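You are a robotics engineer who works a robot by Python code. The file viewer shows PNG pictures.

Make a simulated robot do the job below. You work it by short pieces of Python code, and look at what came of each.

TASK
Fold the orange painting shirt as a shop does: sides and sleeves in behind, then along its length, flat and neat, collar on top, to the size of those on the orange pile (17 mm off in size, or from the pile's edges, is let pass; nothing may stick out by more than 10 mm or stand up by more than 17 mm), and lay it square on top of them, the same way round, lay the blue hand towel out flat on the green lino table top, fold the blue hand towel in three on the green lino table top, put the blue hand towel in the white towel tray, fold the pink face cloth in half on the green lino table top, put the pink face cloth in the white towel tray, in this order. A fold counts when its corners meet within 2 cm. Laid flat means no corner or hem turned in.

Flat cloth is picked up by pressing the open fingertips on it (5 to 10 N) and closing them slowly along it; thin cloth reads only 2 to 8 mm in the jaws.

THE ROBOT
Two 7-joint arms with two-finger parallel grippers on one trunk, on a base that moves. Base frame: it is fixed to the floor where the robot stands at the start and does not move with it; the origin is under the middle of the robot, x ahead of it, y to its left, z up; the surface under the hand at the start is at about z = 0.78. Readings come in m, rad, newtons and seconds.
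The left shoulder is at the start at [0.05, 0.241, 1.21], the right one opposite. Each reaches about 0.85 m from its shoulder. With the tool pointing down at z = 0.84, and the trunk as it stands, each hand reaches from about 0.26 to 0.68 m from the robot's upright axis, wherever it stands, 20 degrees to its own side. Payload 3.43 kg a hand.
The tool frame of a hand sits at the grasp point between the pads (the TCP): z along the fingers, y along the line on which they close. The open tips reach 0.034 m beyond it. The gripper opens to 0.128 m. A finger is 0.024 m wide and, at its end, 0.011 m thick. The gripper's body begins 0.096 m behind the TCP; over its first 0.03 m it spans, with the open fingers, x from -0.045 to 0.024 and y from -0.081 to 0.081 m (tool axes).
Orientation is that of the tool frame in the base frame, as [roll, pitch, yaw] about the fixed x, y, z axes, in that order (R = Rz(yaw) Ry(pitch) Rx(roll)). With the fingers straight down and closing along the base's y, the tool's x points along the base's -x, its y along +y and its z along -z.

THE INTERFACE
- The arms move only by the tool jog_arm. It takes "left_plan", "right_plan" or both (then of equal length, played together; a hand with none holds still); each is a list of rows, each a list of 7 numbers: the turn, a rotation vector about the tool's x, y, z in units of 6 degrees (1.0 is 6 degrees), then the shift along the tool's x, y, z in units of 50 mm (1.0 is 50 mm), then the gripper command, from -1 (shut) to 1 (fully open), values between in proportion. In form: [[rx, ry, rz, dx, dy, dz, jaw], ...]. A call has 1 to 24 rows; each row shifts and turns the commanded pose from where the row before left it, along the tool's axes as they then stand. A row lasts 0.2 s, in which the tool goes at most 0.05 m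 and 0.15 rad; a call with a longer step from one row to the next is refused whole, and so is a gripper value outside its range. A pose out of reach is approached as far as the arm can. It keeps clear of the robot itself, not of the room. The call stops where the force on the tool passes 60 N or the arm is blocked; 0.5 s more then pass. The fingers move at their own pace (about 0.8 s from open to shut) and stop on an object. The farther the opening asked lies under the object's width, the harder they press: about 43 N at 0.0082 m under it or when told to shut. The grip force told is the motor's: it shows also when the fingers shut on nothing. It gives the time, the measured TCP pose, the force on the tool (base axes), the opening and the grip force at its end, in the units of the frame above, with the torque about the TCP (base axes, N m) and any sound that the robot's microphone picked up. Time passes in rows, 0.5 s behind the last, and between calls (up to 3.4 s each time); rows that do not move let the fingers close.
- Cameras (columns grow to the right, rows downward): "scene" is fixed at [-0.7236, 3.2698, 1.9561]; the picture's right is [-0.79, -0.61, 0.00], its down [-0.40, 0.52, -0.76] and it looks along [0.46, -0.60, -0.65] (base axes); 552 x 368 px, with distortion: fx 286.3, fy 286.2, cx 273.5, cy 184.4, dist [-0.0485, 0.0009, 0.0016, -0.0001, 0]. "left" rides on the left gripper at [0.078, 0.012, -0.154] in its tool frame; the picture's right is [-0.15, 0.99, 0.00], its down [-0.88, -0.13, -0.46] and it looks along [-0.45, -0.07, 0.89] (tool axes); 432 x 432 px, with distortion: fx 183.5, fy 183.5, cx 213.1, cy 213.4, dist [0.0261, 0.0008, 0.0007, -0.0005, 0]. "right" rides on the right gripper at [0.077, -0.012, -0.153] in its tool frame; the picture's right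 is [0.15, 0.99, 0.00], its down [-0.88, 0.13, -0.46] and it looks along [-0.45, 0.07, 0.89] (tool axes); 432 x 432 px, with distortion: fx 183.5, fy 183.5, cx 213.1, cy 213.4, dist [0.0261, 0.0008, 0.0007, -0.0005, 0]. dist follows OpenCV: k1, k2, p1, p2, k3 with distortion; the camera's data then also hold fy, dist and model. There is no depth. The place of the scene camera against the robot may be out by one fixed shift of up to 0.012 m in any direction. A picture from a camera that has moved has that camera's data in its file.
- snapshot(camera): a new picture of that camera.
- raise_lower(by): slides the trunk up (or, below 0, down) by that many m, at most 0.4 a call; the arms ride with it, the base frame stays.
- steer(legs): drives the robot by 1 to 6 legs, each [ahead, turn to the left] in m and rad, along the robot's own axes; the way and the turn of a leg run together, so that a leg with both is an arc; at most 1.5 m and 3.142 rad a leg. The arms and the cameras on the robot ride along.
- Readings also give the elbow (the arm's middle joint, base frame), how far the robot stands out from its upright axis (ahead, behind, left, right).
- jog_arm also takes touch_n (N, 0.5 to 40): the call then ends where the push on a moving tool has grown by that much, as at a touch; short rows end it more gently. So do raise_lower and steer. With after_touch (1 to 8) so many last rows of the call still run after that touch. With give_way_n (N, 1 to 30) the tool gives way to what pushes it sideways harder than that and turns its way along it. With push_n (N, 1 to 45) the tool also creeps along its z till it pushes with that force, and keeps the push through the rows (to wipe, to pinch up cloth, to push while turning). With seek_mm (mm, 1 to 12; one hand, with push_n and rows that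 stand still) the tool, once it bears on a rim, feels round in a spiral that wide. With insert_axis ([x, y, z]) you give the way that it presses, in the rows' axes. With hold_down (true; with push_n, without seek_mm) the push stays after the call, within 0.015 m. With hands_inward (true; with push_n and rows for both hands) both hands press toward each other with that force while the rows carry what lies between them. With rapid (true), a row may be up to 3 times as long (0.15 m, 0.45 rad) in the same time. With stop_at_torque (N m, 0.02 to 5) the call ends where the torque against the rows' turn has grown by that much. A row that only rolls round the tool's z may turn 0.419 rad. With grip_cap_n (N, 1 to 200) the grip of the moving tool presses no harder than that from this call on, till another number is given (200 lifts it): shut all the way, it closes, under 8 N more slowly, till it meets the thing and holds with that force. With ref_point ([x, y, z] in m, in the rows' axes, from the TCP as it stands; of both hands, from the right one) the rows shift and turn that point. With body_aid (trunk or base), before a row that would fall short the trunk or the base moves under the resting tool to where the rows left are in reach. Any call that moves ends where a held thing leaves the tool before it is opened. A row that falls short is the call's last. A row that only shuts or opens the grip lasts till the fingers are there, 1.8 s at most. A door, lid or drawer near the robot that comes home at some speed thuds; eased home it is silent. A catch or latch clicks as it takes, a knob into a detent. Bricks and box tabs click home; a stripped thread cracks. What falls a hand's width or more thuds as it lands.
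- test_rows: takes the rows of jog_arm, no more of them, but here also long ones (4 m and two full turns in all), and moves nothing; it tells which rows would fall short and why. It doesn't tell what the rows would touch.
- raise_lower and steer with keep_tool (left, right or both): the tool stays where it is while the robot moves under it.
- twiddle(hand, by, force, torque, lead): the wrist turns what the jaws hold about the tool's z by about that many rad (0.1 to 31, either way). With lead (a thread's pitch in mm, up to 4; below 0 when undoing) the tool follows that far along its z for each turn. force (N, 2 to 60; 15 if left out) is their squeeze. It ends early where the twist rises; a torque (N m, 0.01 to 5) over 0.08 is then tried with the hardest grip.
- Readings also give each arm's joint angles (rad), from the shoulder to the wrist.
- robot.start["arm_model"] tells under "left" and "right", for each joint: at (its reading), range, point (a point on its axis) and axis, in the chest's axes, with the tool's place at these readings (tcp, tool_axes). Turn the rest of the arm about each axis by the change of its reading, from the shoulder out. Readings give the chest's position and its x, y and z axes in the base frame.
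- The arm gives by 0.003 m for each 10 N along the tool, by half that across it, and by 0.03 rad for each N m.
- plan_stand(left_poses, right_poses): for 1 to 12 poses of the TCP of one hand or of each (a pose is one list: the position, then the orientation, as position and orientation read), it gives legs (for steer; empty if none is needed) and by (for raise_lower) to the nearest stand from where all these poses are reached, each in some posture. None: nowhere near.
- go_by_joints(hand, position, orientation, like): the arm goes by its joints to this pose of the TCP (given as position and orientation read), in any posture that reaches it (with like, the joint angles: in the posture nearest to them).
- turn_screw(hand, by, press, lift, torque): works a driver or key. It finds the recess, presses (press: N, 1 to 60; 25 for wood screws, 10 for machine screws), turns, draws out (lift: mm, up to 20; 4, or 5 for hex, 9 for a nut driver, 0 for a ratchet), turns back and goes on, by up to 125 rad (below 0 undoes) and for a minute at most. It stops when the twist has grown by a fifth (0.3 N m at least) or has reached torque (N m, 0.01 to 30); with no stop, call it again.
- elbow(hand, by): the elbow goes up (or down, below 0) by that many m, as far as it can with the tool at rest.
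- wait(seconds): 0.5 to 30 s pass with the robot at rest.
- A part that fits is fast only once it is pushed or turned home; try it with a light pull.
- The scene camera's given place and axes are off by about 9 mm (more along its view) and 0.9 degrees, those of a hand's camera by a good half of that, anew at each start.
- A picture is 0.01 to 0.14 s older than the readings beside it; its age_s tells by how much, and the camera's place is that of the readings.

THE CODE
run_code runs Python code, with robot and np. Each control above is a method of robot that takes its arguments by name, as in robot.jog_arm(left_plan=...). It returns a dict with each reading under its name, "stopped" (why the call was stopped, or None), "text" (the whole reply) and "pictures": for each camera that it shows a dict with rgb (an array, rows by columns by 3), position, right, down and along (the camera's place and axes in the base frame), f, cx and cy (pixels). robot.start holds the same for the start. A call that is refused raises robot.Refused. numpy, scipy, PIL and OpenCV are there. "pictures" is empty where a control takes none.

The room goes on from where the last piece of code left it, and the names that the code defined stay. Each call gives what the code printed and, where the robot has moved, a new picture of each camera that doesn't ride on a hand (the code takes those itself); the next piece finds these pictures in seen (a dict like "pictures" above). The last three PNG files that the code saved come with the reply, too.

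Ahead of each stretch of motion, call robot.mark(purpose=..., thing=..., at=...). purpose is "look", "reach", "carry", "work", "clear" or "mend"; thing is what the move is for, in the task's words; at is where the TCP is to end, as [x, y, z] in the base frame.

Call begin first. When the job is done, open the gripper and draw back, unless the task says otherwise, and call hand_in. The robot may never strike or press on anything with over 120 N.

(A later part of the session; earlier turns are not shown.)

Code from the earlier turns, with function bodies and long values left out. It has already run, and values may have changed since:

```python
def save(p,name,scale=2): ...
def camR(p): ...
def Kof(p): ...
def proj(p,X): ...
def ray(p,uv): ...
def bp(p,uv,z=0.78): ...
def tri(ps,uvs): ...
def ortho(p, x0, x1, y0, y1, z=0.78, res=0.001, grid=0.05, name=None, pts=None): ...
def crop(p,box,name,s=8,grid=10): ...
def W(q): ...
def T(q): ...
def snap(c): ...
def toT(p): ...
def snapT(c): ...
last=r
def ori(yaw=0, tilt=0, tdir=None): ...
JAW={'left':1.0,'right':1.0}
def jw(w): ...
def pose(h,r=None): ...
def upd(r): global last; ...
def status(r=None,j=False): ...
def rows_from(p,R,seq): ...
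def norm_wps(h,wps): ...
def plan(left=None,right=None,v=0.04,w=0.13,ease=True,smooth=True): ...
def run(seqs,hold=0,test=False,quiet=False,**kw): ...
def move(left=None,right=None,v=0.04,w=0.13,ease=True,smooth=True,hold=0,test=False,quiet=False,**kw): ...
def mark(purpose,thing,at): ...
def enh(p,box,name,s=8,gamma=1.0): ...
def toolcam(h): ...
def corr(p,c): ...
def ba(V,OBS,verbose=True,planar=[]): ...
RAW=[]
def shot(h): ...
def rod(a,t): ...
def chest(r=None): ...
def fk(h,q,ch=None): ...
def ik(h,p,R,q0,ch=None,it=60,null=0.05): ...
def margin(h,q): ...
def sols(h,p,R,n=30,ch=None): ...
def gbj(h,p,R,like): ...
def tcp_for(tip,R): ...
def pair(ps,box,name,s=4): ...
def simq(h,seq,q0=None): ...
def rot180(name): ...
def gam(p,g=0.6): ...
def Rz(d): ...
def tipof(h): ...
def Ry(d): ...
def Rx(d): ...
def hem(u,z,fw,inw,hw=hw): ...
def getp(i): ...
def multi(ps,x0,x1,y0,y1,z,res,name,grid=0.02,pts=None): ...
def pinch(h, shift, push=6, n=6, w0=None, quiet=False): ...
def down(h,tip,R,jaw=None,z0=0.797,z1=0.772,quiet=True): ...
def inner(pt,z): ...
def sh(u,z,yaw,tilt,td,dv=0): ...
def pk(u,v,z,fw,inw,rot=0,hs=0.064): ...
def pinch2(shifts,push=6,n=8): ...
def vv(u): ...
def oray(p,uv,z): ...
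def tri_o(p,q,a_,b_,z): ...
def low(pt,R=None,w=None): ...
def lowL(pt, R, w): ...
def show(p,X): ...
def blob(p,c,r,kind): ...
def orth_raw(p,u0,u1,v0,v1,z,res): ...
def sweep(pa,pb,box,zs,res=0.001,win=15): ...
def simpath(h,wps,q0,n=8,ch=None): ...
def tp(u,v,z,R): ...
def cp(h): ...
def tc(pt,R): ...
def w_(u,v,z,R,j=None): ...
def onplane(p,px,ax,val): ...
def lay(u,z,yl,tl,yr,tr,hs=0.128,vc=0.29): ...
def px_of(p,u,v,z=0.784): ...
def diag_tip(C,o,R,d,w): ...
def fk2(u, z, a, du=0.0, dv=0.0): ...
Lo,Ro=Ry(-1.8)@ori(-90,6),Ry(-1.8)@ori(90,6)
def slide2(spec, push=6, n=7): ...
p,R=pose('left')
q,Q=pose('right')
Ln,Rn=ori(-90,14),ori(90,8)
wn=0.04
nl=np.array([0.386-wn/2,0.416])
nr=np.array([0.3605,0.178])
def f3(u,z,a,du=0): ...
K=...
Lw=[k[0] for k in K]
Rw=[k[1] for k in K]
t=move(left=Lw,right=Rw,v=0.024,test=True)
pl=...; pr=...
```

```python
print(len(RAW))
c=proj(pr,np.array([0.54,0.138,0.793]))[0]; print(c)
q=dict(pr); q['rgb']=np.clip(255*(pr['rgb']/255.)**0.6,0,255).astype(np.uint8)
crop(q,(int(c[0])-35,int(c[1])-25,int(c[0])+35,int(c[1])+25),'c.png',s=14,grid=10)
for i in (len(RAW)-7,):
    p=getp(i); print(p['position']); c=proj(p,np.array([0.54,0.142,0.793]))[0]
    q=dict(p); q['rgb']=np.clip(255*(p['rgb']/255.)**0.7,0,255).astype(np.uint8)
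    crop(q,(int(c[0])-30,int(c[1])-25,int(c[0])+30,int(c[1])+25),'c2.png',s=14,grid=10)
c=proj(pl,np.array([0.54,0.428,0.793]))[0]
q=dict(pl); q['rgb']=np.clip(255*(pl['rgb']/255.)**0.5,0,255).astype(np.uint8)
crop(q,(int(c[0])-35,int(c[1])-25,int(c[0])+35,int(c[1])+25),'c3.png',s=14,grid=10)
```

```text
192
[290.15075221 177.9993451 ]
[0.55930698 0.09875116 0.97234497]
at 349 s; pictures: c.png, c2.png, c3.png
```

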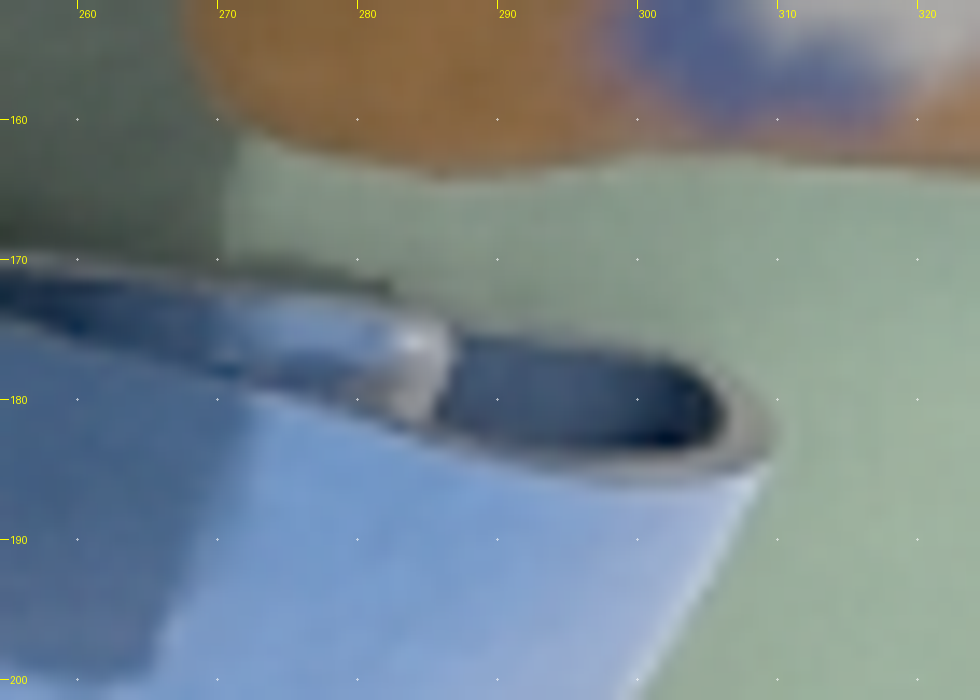

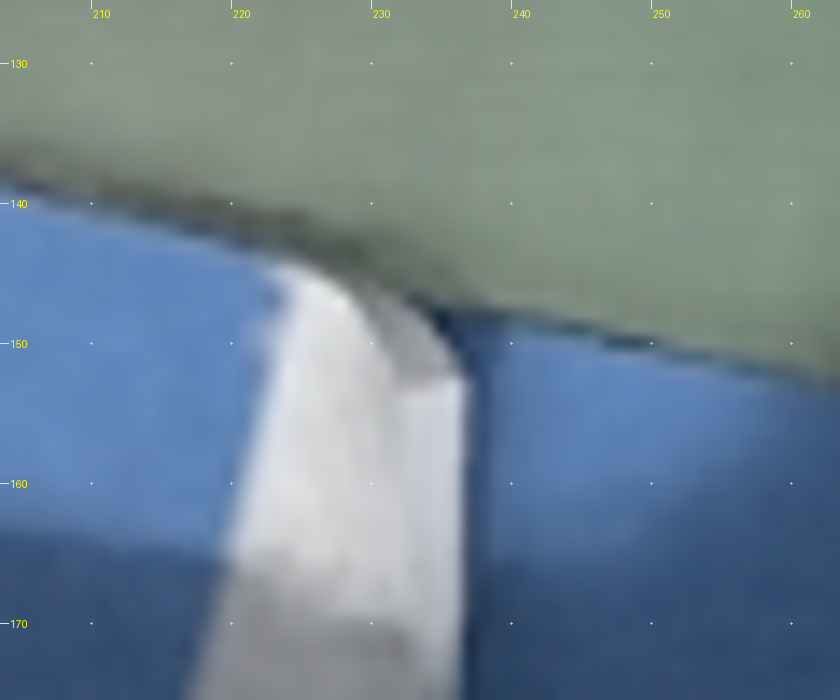

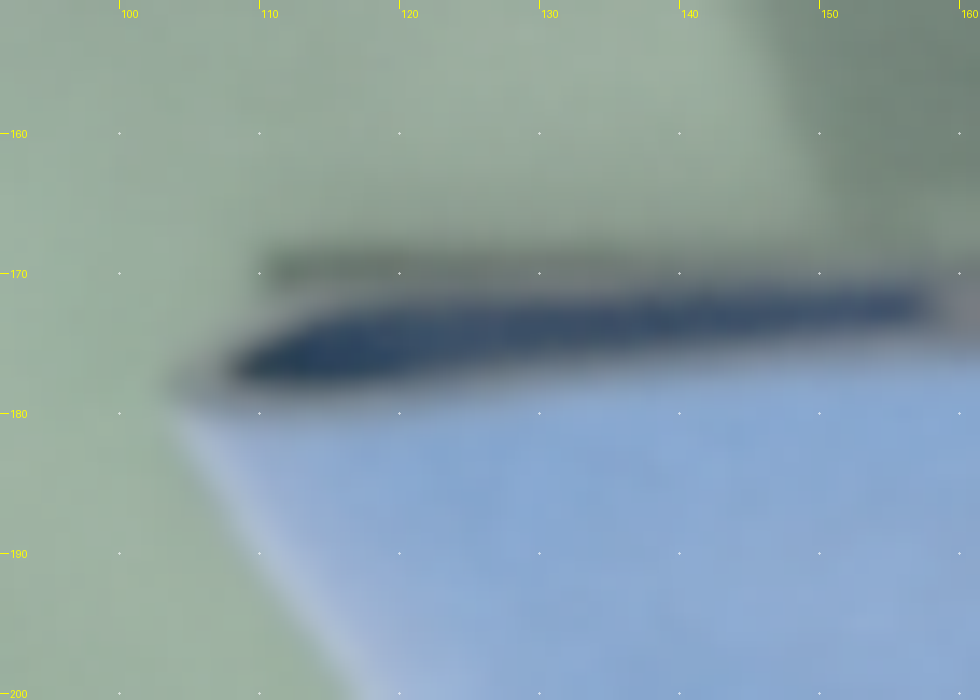

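```python
for i,nm in ((187,'c.png'),(186,'c3.png')):
    p=getp(i); X=np.array([0.54,0.142,0.793]) if i==187 else np.array([0.535,0.423,0.793]); c=proj(p,X)[0]; print(i,p['position'].round(3),c)
    q=dict(p); q['rgb']=np.clip(255*(p['rgb']/255.)**0.7,0,255).astype(np.uint8)
    crop(q,(int(c[0])-35,int(c[1])-25,int(c[0])+35,int(c[1])+25),nm,s=14,grid=10)
```

```text
187 [0.377 0.072 0.979] [ 39.13586104 136.63102966]
186 [0.378 0.535 0.959] [370.61168783 164.34999551]
at 349 s; pictures: c.png, c3.png
```

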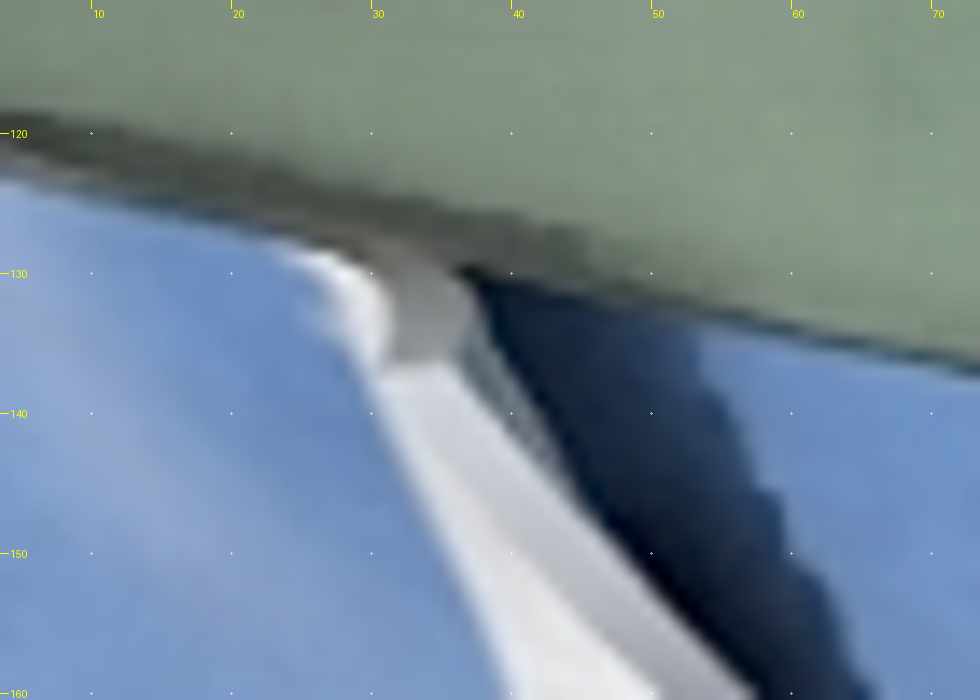

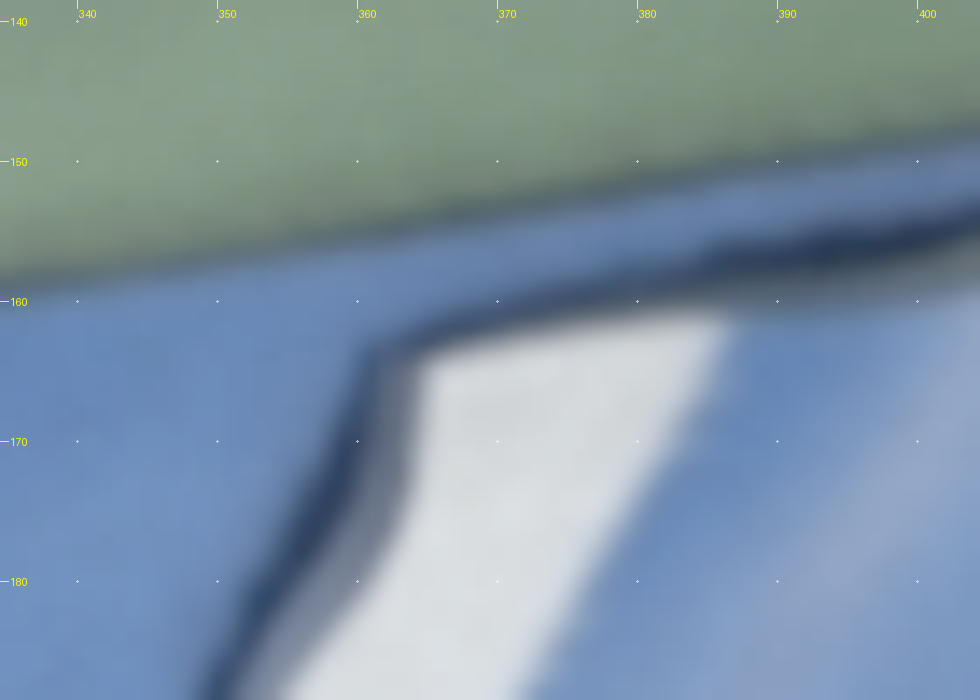

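```python
print('R tip',tri([getp(185),getp(187)],[(234.3,152.8),(33,136.5)]), 'now',tri([getp(187),pr],[(33,136.5),(283.5,180.5)]))
for z in (0.795,0.80,0.805): print(z,'tip now',bp(pr,(283.5,180.5),z).round(4),'apex R',bp(pr,(308,181),z).round(4),'apex L',bp(pl,(105.5,177.5),z).round(4))
print('L corner',tri([getp(184),getp(186)],[px_of(getp(184),0.5335,0.421,0.79),(363,164)]))
print('base edge L',bp(pl,(125,170.5),0.784),'R',bp(pr,(295,175.5),0.784))
```

```text
R tip (array([0.54094   , 0.14136249, 0.79827008]), [0.5219350249820511, 0.5468766461136564]) now (array([0.54659779, 0.14291944, 0.79181399]), [0.453046842349208, 0.33558138148097305])
0.795 tip now [[0.549 0.141 0.795]] apex R [[0.5149 0.1393 0.795 ]] apex L [[0.5129 0.4296 0.795 ]]
0.8 tip now [[0.5527 0.1388 0.8   ]] apex R [[0.5195 0.1371 0.8   ]] apex L [[0.518  0.4324 0.8   ]]
0.805 tip now [[0.5564 0.1365 0.805 ]] apex R [[0.5241 0.1349 0.805 ]] apex L [[0.523  0.4353 0.805 ]]
L corner (array([0.53297804, 0.42033085, 0.78629575]), [0.12570957319679724, 0.10921221707771836])
base edge L [[0.53353582 0.43157887 0.784     ]] R [[0.52772612 0.13795229 0.784     ]]
at 349 s; pictures: none, as the robot has not moved
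```

```python
K=[f3(0.615,0.84,0.9),f3(0.565,0.885,0.75),f3(0.505,0.90,0.55),f3(0.45,0.865,0.4),f3(0.41,0.822,0.3),f3(0.386,0.797,0.25)]
Lw=[k[0] for k in K]; Rw=[k[1] for k in K]
t=move(left=Lw,right=Rw,v=0.028,test=True)
if 'short' not in t['text']:
    mark('mend','blue hand towel (open the second flap again)',Rw[-1][0])
    move(left=Lw,right=Rw,v=0.028,quiet=True)
    p,R=pose('left'); q,Q=pose('right')
    run({'left':[(p+[-0.004,0,0],R,jw(0.025)),(p+[-0.008,0,0.002],R,jw(0.05)),(p+[-0.008,0,0.012],R,jw(0.05))],'right':[(q+[-0.004,0,0],Q,jw(0.025)),(q+[-0.008,0,0.002],Q,jw(0.05)),(q+[-0.008,0,0.012],Q,jw(0.05))]},quiet=True)
    Lo2,Ro2=Ry(-3)@ori(-90,6),Ry(-3)@ori(90,3)
    move(left=[(tcp_for([0.44,0.412,0.84],Lo2),Lo2,jw(0.06)),(tcp_for([0.535,0.405,0.825],Lo2),Lo2,jw(0.06))],right=[(tcp_for([0.44,0.165,0.84],Ro2),Ro2,jw(0.06)),(tcp_for([0.535,0.157,0.825],Ro2),Ro2,jw(0.06))],v=0.03)
    pl=shot('left'); pr=shot('right')
    ortho(pl,0.33,0.72,0.28,0.48,z=0.788,res=0.0004,grid=0.02,name='o1.png'); ortho(pr,0.33,0.72,0.08,0.28,z=0.788,res=0.0004,grid=0.02,name='o2.png')
    c=proj(pr,np.array([0.54,0.142,0.793]))[0]; crop(pr,(int(c[0])-35,int(c[1])-25,int(c[0])+35,int(c[1])+25),'c.png',s=14,grid=10)
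```

```text
TEST 13 every row is in reach
left p [0.5338 0.4085 0.8595] z [ 0.05 -0.11 -0.99] y [ 1.   -0.    0.05] F [-0.3  0.7 -0.5] w 0.0601 f 0.1 
right p [0.5341 0.1553 0.8586] z [ 0.05  0.05 -1.  ] y [-1.    0.   -0.05] F [-2.8  0.1  3. ] w 0.0605 f 0.0 
t 355.1 stopped None chest [0.105 0.276 1.212]
  | left joints allow a turn about the tool's z of: [2.618, -3.84] | right joints allow a turn about the tool's z of: [3.665, -2.618]
at 355 s; pictures: scene, o1.png, o2.png, c.png
```

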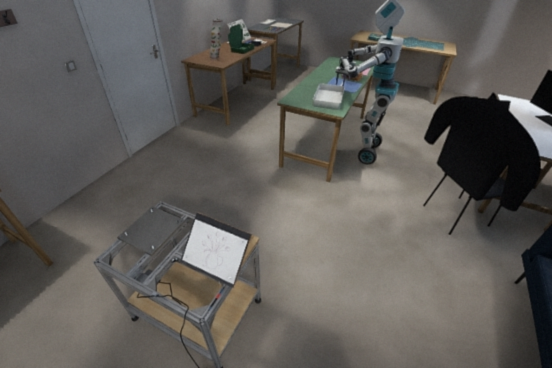

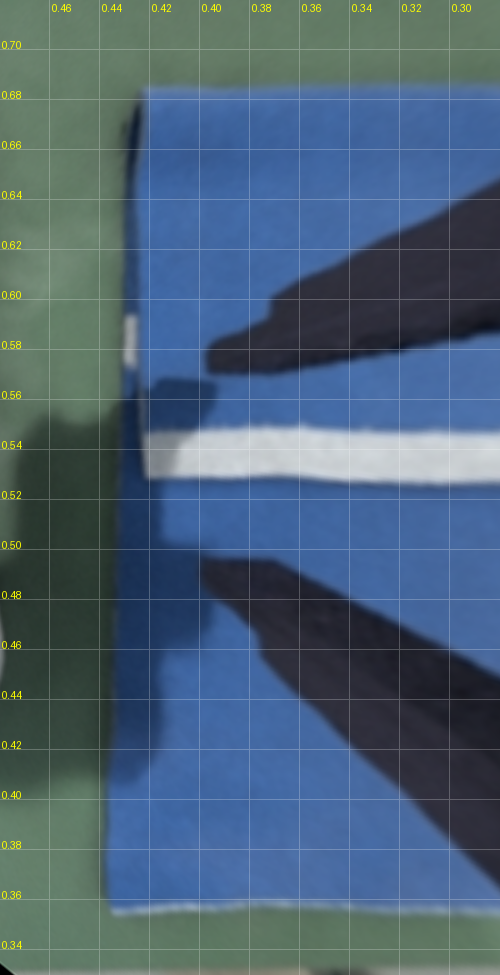

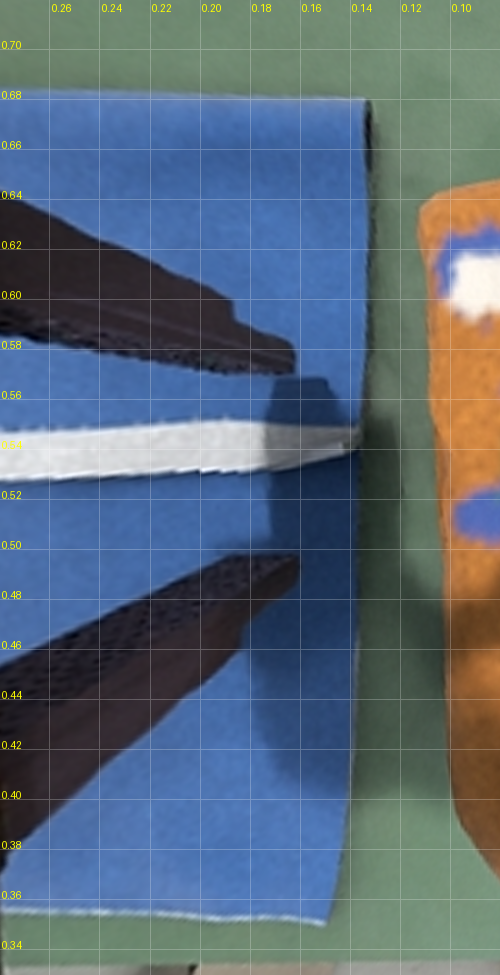

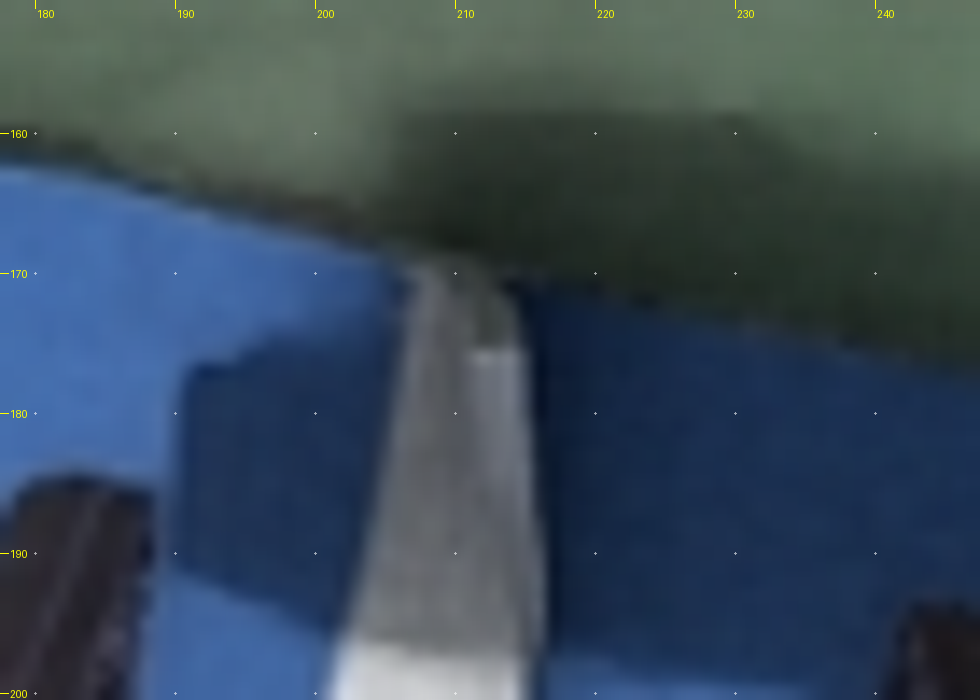

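```python
t_=np.array([0.535,0.152])
mark('mend','blue hand towel (flatten the inner corner)',tcp_for([*t_,0.787],Ro2))
move(right=[(tcp_for([*t_,0.80],Ro2),Ro2)],v=0.015,quiet=True)
r=move(right=[(tcp_for([*t_,0.78],Ro2),Ro2)],v=0.004,ease=False,touch_n=5,quiet=True); print(tipof('right').round(4),r['stopped'] is not None)
slide2({'right':(0.046,[-0.007,0,0])},push=5,n=4)
pa=shot('right'); q,Q=pose('right')
# stroke over the tip, lightly, then press
move(right=[(q+[-0.001,0,0.005],Ro2),(q+[-0.03,-0.002,0.005],Ro2),(q+[-0.03,-0.002,0.001],Ro2)],v=0.008,smooth=False,quiet=True)
r=upd(robot.jog_arm(right_plan=[[0,0,0,0,0,0,JAW['right']]]*8,push_n=8)); status(r)
q,Q=pose('right')
move(right=[(q+[-0.004,0,0.006],Ro2),(q+[-0.03,0.008,0.03],Ro2)],v=0.02,quiet=True)
pr=shot('right')
ortho(pa,0.45,0.72,0.08,0.28,z=0.788,res=0.0004,grid=0.02,name='o1.png'); ortho(pr,0.33,0.72,0.08,0.28,z=0.788,res=0.0004,grid=0.02,name='o2.png')
c=proj(pr,np.array([0.53,0.142,0.793]))[0]; crop(pr,(int(c[0])-35,int(c[1])-25,int(c[0])+35,int(c[1])+25),'c.png',s=14,grid=10)
```

```text
[0.5354 0.1525 0.7872] True
left p [0.5334 0.4088 0.859 ] z [ 0.05 -0.11 -0.99] y [ 1.   -0.    0.05] F [ 0.6 -0.7 -0.1] w 0.0601 f 0.1 
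right p [0.5269 0.1509 0.8201] z [ 0.05  0.05 -1.  ] y [-1.   -0.   -0.05] F [ 2.1 -0.9  4.5] w 0.0458 f 0.1 
t 359.4 stopped None chest [0.105 0.276 1.212]
  | right joints allow a turn about the tool's z of: [4.014, -2.618]
left p [0.5332 0.4087 0.8592] z [ 0.05 -0.11 -0.99] y [ 1.   -0.    0.05] F [ 2.1 -1.   0.9] w 0.0601 f 0.0 
right p [0.4964 0.149  0.8197] z [ 0.05  0.05 -1.  ] y [-1.    0.   -0.05] F [0.6 1.7 8.3] w 0.0458 f 0.7 
t 362.7 stopped None chest [0.104 0.276 1.212]
  | right joints allow a turn about the tool's z of: [3.84, -2.793]
at 364 s; pictures: scene, o1.png, o2.png, c.png
```

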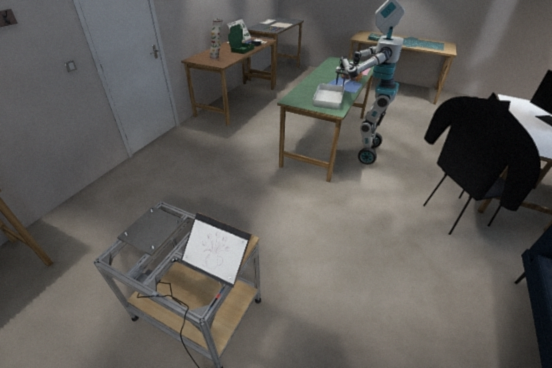

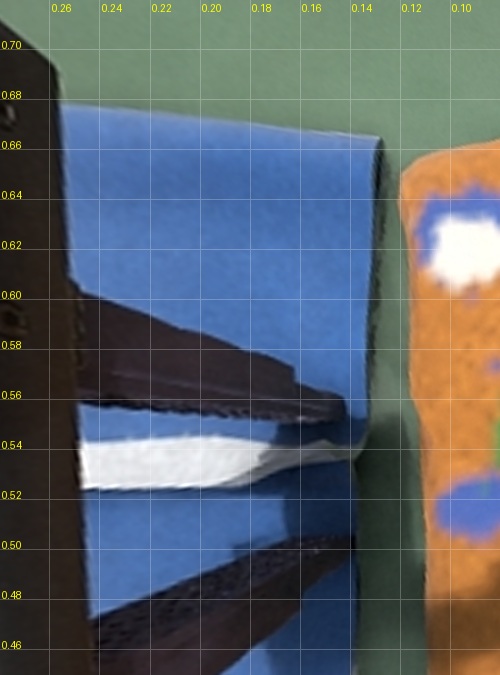

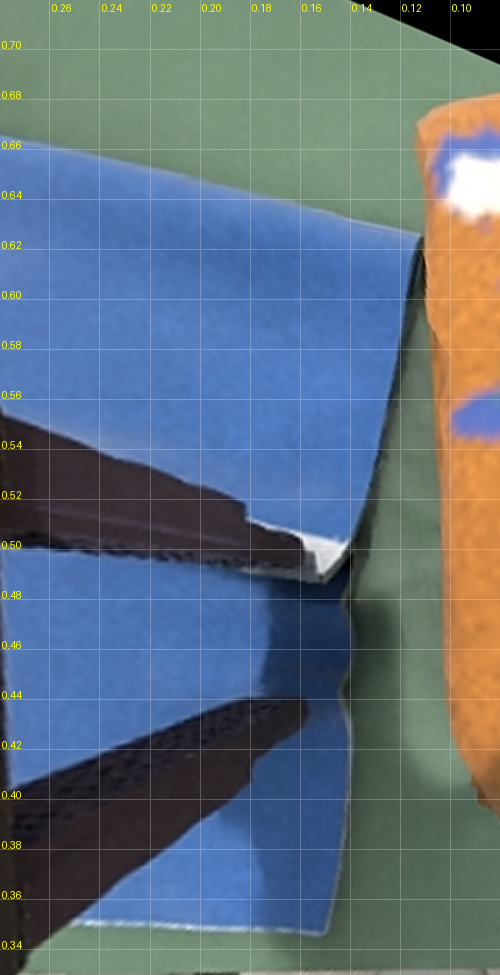

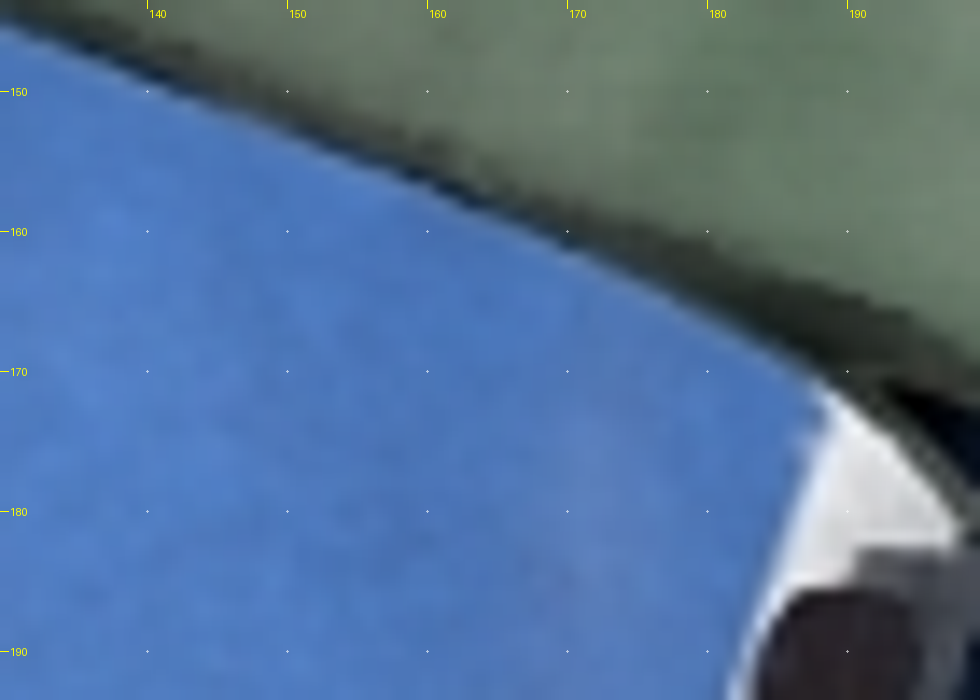

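```python
pl=shot('left')
ortho(pl,0.33,0.72,0.08,0.48,z=0.788,res=0.0004,grid=0.02,name='o1.png'); ortho(pr,0.33,0.72,0.08,0.48,z=0.788,res=0.0004,grid=0.02,name='o2.png')
crop(pr,(100,100,340,260),'c.png',s=5,grid=20); status()
```

```text
left p [0.5335 0.4086 0.8592] z [ 0.05 -0.11 -0.99] y [ 1.   -0.    0.05] F [ 2.4 -1.  -0.1] w 0.0601 f 0.1 
right p [0.4662 0.1562 0.8478] z [ 0.05  0.05 -1.  ] y [-1.    0.   -0.05] F [ 0.9 -0.6 -2.2] w 0.0456 f 0.0 
t 364.0 stopped None chest [0.105 0.276 1.212]
  | right joints allow a turn about the tool's z of: [3.491, -2.967]
at 364 s; pictures: o1.png, o2.png, c.png
```

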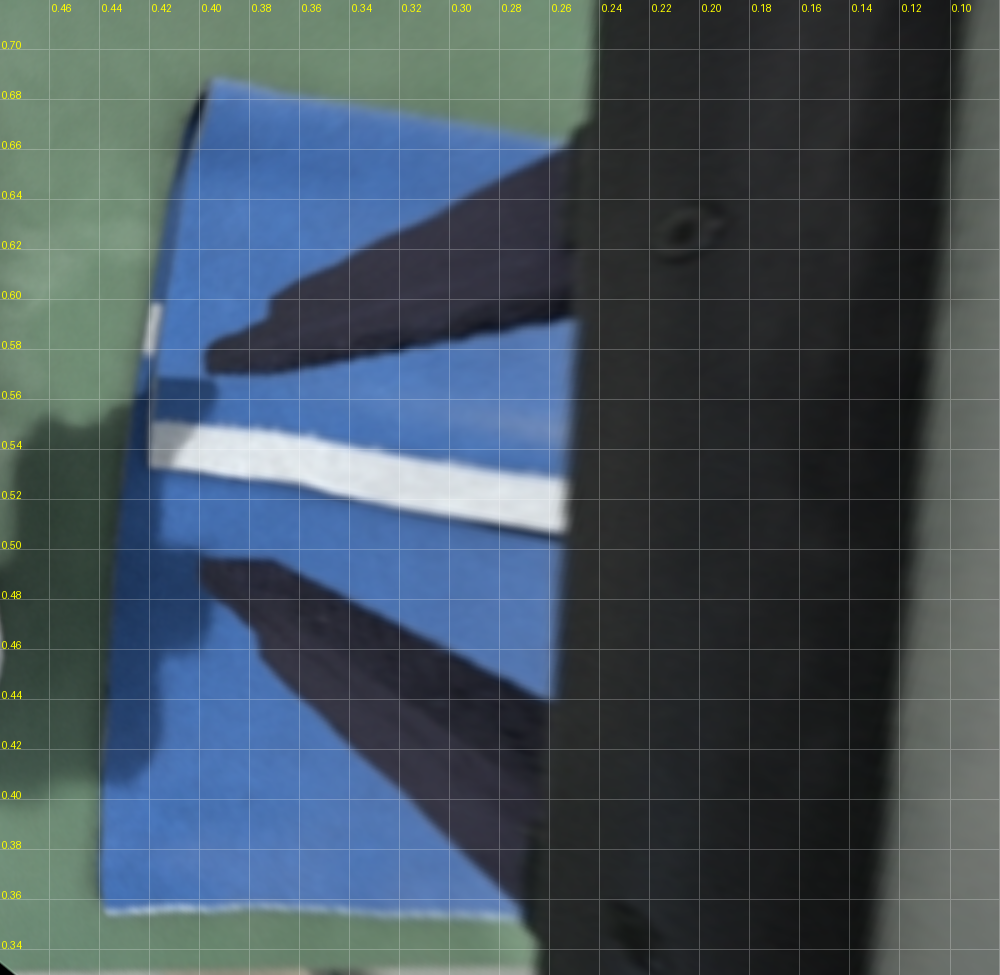

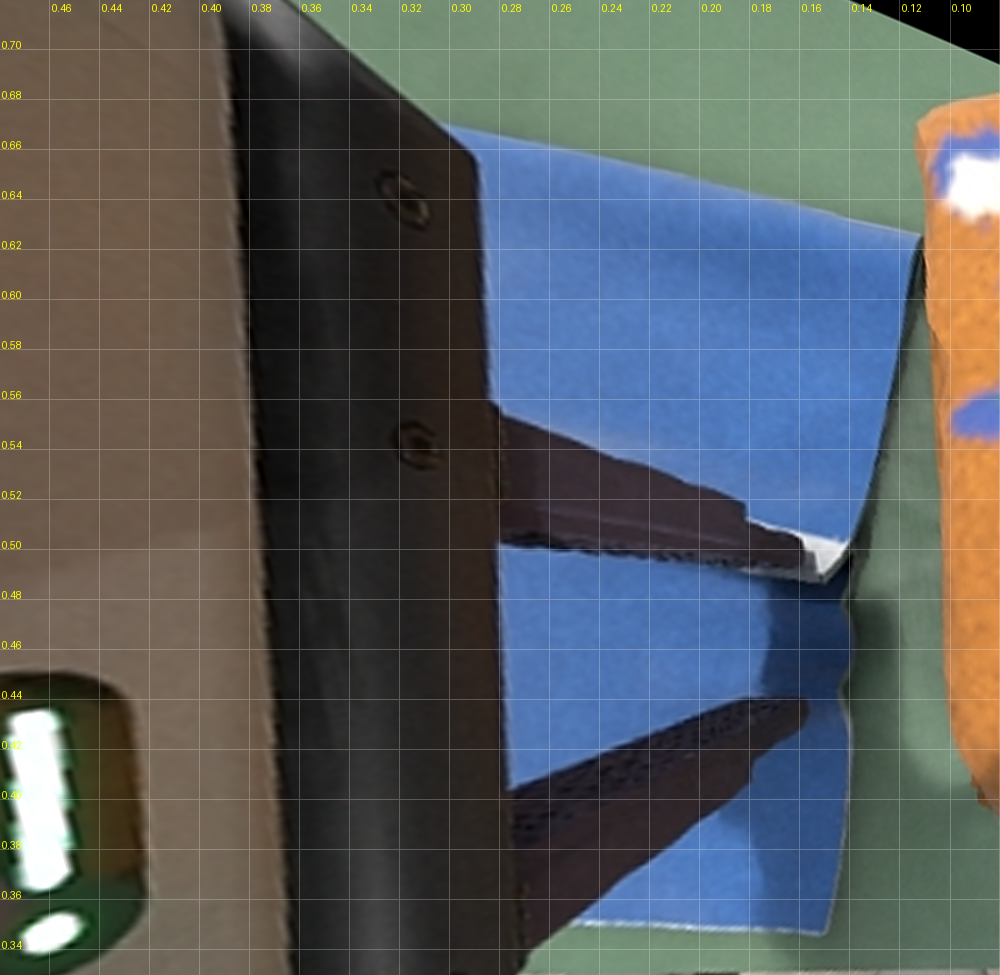

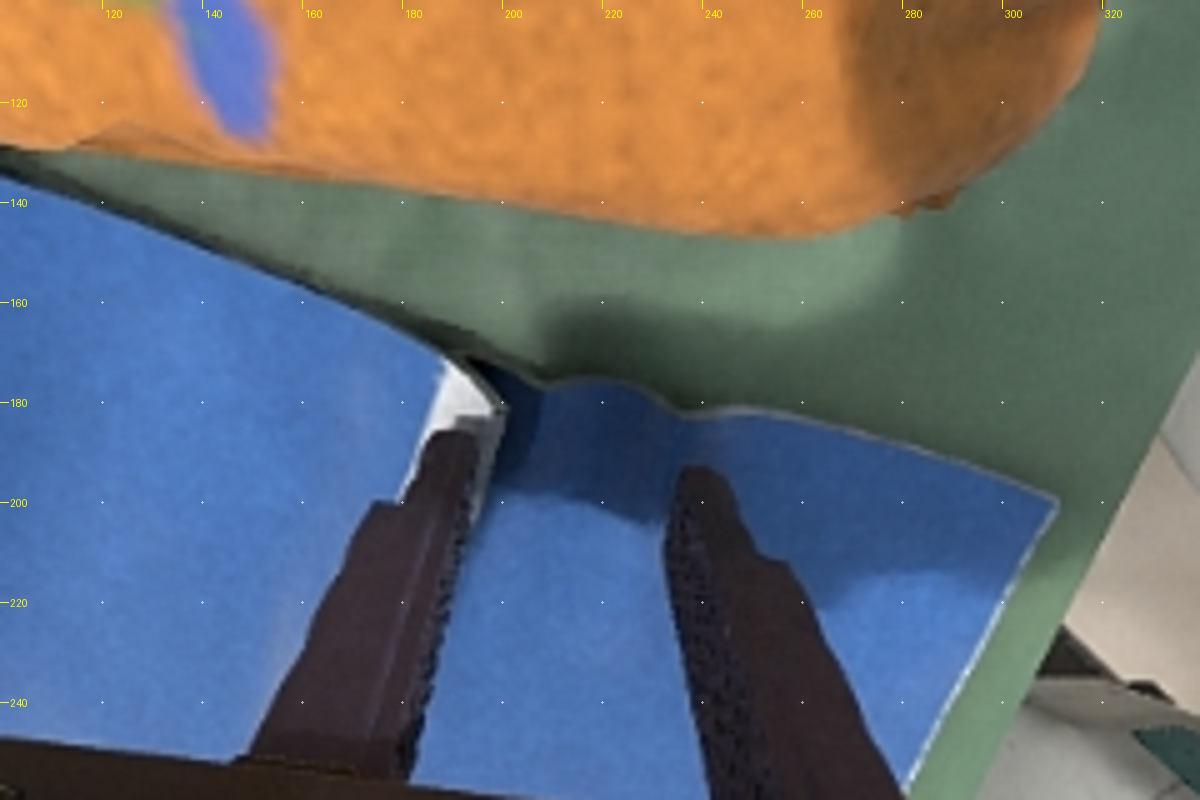

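```python
cen=np.array([0.535,0.42,0]); La,Ra_=ori(-96,8),ori(85,3)
aL=np.array([0.615,0.37,0]); aR=np.array([0.565,0.16,0]); zz=lambda z: np.array([0,0,z])
mark('mend','blue hand towel (turn the folded part back)',tcp_for(aR+zz(0.788),Ra_))
move(left=[(tcp_for([0.585,0.385,0.825],La),La,jw(0.03)),(tcp_for(aL+zz(0.803),La),La,jw(0.03))],right=[(tcp_for([0.52,0.16,0.83],Ra_),Ra_,jw(0.03)),(tcp_for(aR+zz(0.803),Ra_),Ra_,jw(0.03))],v=0.025,quiet=True)
wl_=[];wr_=[]
for a in (0,0,3.5,7,10.3):
    Q=Rz(a); z=0.7905 if len(wl_) else 0.794
    wl_.append((tcp_for(cen+Q@(aL-cen)+zz(z+0.0005),Q@La),Q@La)); wr_.append((tcp_for(cen+Q@(aR-cen)+zz(z-0.001),Q@Ra_),Q@Ra_))
move(left=wl_,right=wr_,v=0.007,smooth=False)
pl=shot('left'); pr=shot('right')
ortho(pl,0.33,0.72,0.26,0.48,z=0.788,res=0.0004,grid=0.02,name='o1.png'); ortho(pr,0.33,0.72,0.08,0.30,z=0.788,res=0.0004,grid=0.02,name='o2.png')
```

```text
left p [0.6228 0.39   0.8249] z [ 0.02 -0.14 -0.99] y [1.   0.07 0.01] F [ 2.1 -1.3  0.6] w 0.03 f 0.0 
right p [0.6112 0.1683 0.8241] z [-0.    0.05 -1.  ] y [-1.   -0.09  0.  ] F [-2.  -1.5  0.4] w 0.0296 f 0.0 
t 368.1 stopped None chest [0.105 0.276 1.212]
  | left joints allow a turn about the tool's z of: [2.269, -4.363] | right joints allow a turn about the tool's z of: [4.538, -2.269]
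at 368 s; pictures: scene, o1.png, o2.png
```

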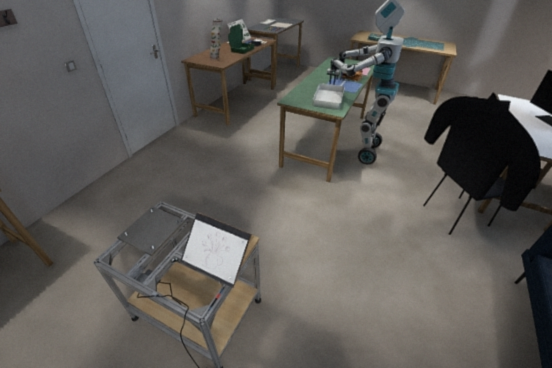

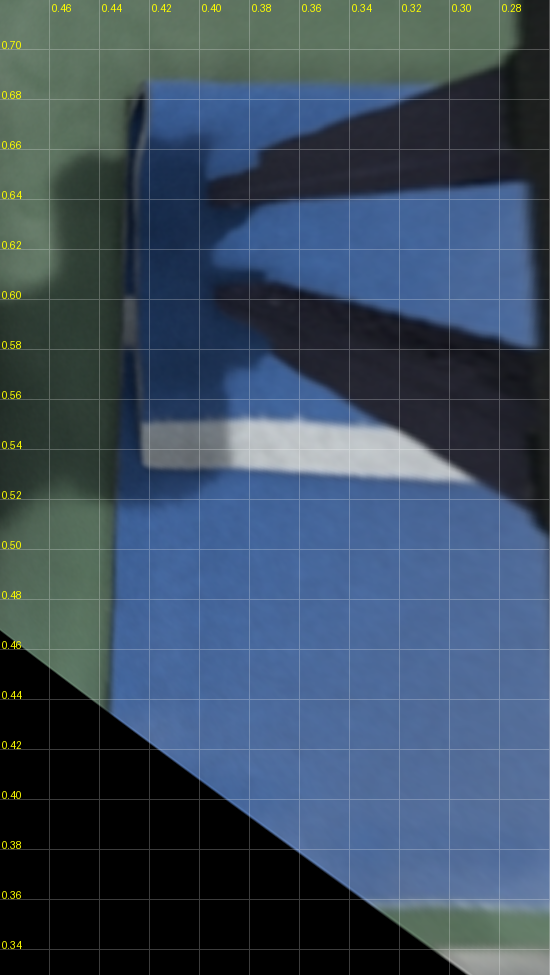

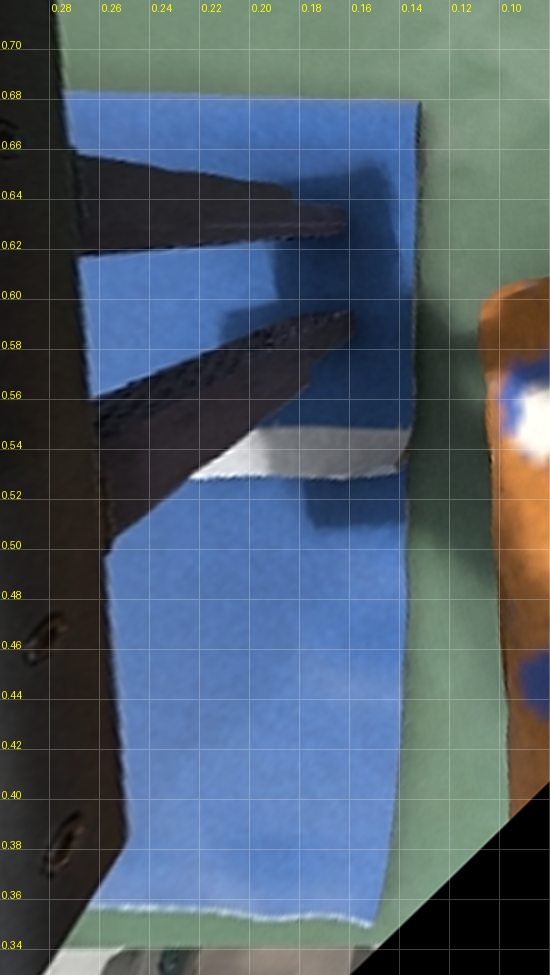

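```python
p,R=pose('left'); q,Q=pose('right')
nl=np.array([0.385-wn/2,0.414]); nr=np.array([0.379-wn/2,0.173])
Lw=[(p+[0,0,0.025],R),(tcp_for([0.48,0.40,0.84],ori(-90,10)),ori(-90,10),jw(wn)),(tcp_for([nl[0]+0.008,nl[1],0.82],Ln),Ln,jw(wn)),(tcp_for([*nl,0.798],Ln),Ln,jw(wn))]
Rw=[(q+[0,0,0.025],Q),(tcp_for([0.48,0.175,0.84],ori(90,6)),ori(90,6),jw(wn)),(tcp_for([nr[0]+0.008,nr[1],0.82],Rn),Rn,jw(wn)),(tcp_for([*nr,0.798],Rn),Rn,jw(wn))]
t=move(left=Lw,right=Rw,test=True)
if 'short' not in t['text']:
    mark('reach','blue hand towel (near corners)',Rw[-1][0])
    move(left=Lw,right=Rw,v=0.03,quiet=True)
    pl=shot('left'); pr=shot('right')
    ortho(pl,0.32,0.58,0.36,0.48,z=0.786,res=0.0003,grid=0.02,name='o1.png'); ortho(pr,0.32,0.58,0.10,0.22,z=0.786,res=0.0003,grid=0.02,name='o2.png')
    c=proj(pr,np.array([0.535,0.142,0.793]))[0]; crop(pr,(max(0,int(c[0])-35),int(c[1])-25,int(c[0])+35,int(c[1])+25),'c.png',s=14,grid=10); status(); print(len(RAW))
```

```text
TEST 10 every row is in reach
left p [0.3652 0.4217 0.831 ] z [-0.   -0.24 -0.97] y [ 1.  0. -0.] F [ 0.9  0.  -0.4] w 0.04 f 0.1 
right p [0.3589 0.1673 0.8304] z [ 0.01  0.14 -0.99] y [-1.   -0.   -0.01] F [ 1.8 -0.4  2.4] w 0.0396 f 0.1 
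t 371.0 stopped None chest [0.105 0.276 1.212]
  | left joints allow a turn about the tool's z of: [3.316, -3.84] | right joints allow a turn about the tool's z of: [3.491, -3.665]
201
at 371 s; pictures: scene, o1.png, o2.png, c.png
```

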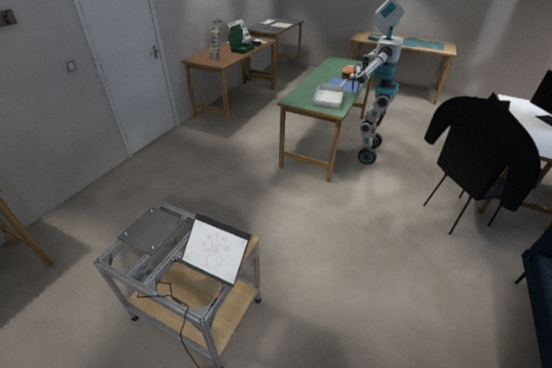

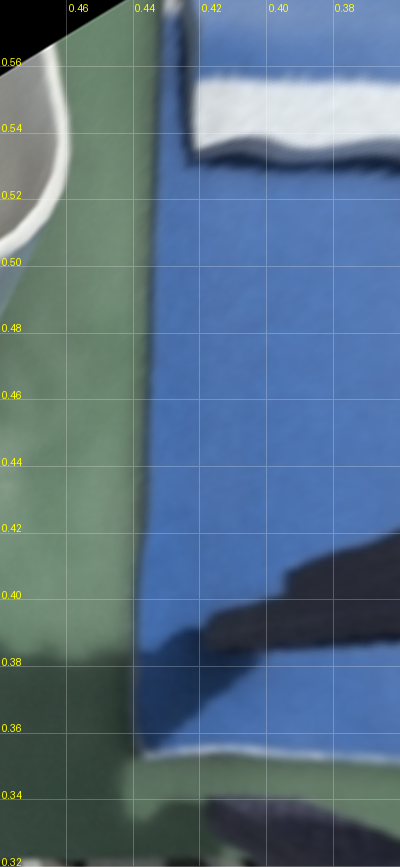

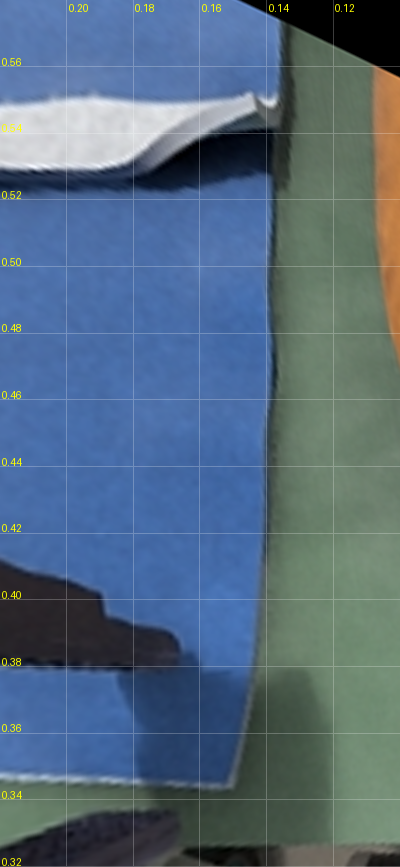

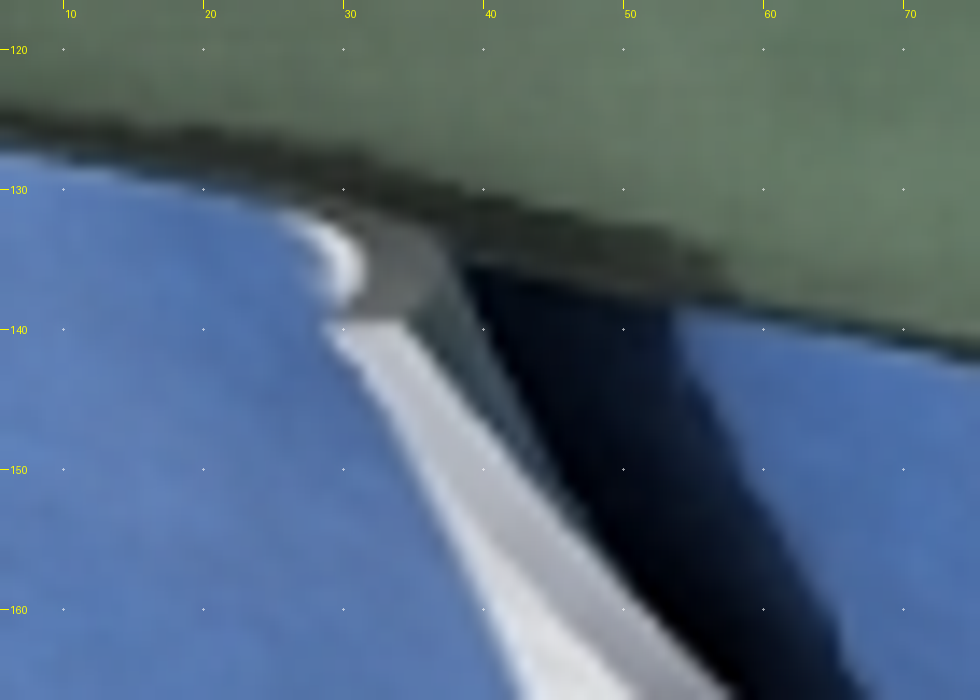

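```python
pa=getp(198); print(pa['position'])
c=proj(pa,np.array([0.533,0.142,0.793]))[0]; print(c); crop(pa,(int(c[0])-30,int(c[1])-25,int(c[0])+30,int(c[1])+25),'c.png',s=14,grid=10)
print(tri([pa,pr],[px_of(pa,0.5315,0.1415,0.788),(31.5,139.5)]))
print('near R',tri([pa,pr],[px_of(pa,0.3495,0.1505,0.788),px_of(pr,0.3435,0.1505,0.786)]))
```

```text
[0.63263324 0.08131353 0.98047472]
[288.84116937 192.98516269]
(array([0.5373795 , 0.13815953, 0.79926206]), [0.1672374386274856, 0.19590861890673178])
near R (array([0.34311246, 0.15183957, 0.78355557]), [0.1974614282037592, 0.21435966053441327])
at 371 s; pictures: c.png
```

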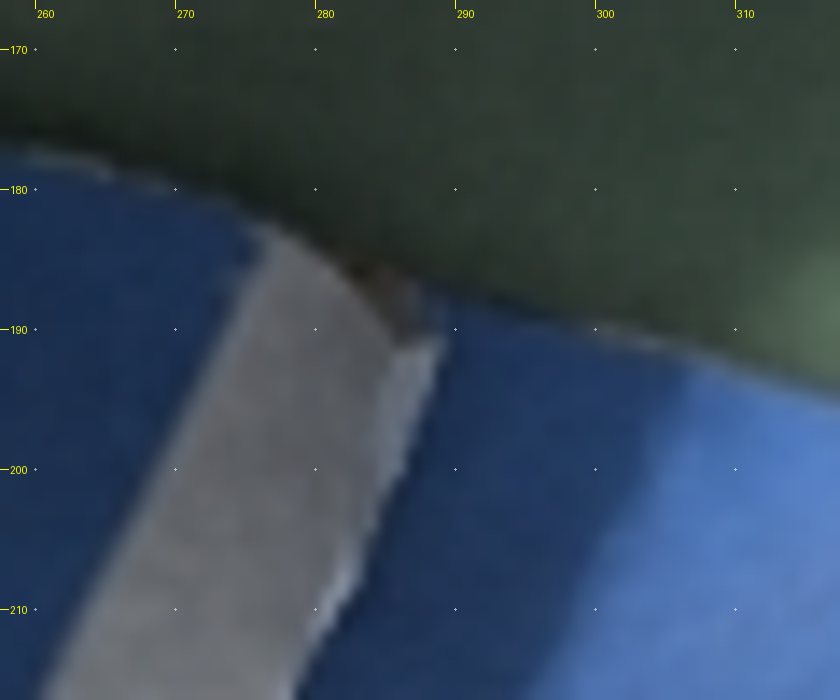

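```python
Rt=ori(90,2); q,Q=pose('right')
mark('mend','blue hand towel (move the inner corner)',tcp_for([0.536,0.147,0.7925],Rt))
move(right=[(q+[0.01,0,0.02],Q,jw(0.03)),(tcp_for([0.52,0.149,0.825],Rt),Rt,jw(0.03)),(tcp_for([0.536,0.147,0.81],Rt),Rt),(tcp_for([0.536,0.147,0.7925],Rt),Rt)],v=0.025,quiet=True)
q=tcp_for([0.536,0.147,0.7925],Rt)
run({'right':[(q,Rt,jw(0.02)),(q,Rt,jw(0.012)),(q,Rt,-1),(q,Rt,-1),(q,Rt,-1)]})
pa=shot('right'); crop(pa,(170,150,270,230),'c.png',s=9,grid=10)
if last['right_gripper_width']>0.0015:
    move(right=[(q+[-0.003,0,0.005],Rt),(q+[-0.016,0.0,0.004],Rt)],v=0.005)
    pr=shot('right'); ortho(pr,0.33,0.72,0.08,0.30,z=0.786,res=0.0004,grid=0.02,name='o2.png')
```

```text
left p [0.3651 0.4218 0.8313] z [-0.   -0.24 -0.97] y [ 1.  0. -0.] F [ 1.  -1.  -0.2] w 0.04 f 0.0 
right p [0.5356 0.1457 0.8271] z [ 0.01  0.03 -1.  ] y [-1.    0.   -0.01] F [ 1.8 -0.9 -0.6] w 0.0032 f 8.6 
t 379.6 stopped None chest [0.105 0.276 1.211]
  | right joints allow a turn about the tool's z of: [3.84, -2.618]
left p [0.365  0.4219 0.8313] z [-0.   -0.24 -0.97] y [ 1.  0. -0.] F [-0.3 -1.5 -1.4] w 0.04 f 0.0 
right p [0.5199 0.1458 0.8303] z [-0.    0.04 -1.  ] y [-1.  0.  0.] F [-0.5  0.2 -1.1] w 0.0031 f 8.0 
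t 381.0 stopped None chest [0.105 0.276 1.211]
  | right joints allow a turn about the tool's z of: [3.84, -2.618]
at 381 s; pictures: scene, c.png, o2.png
```

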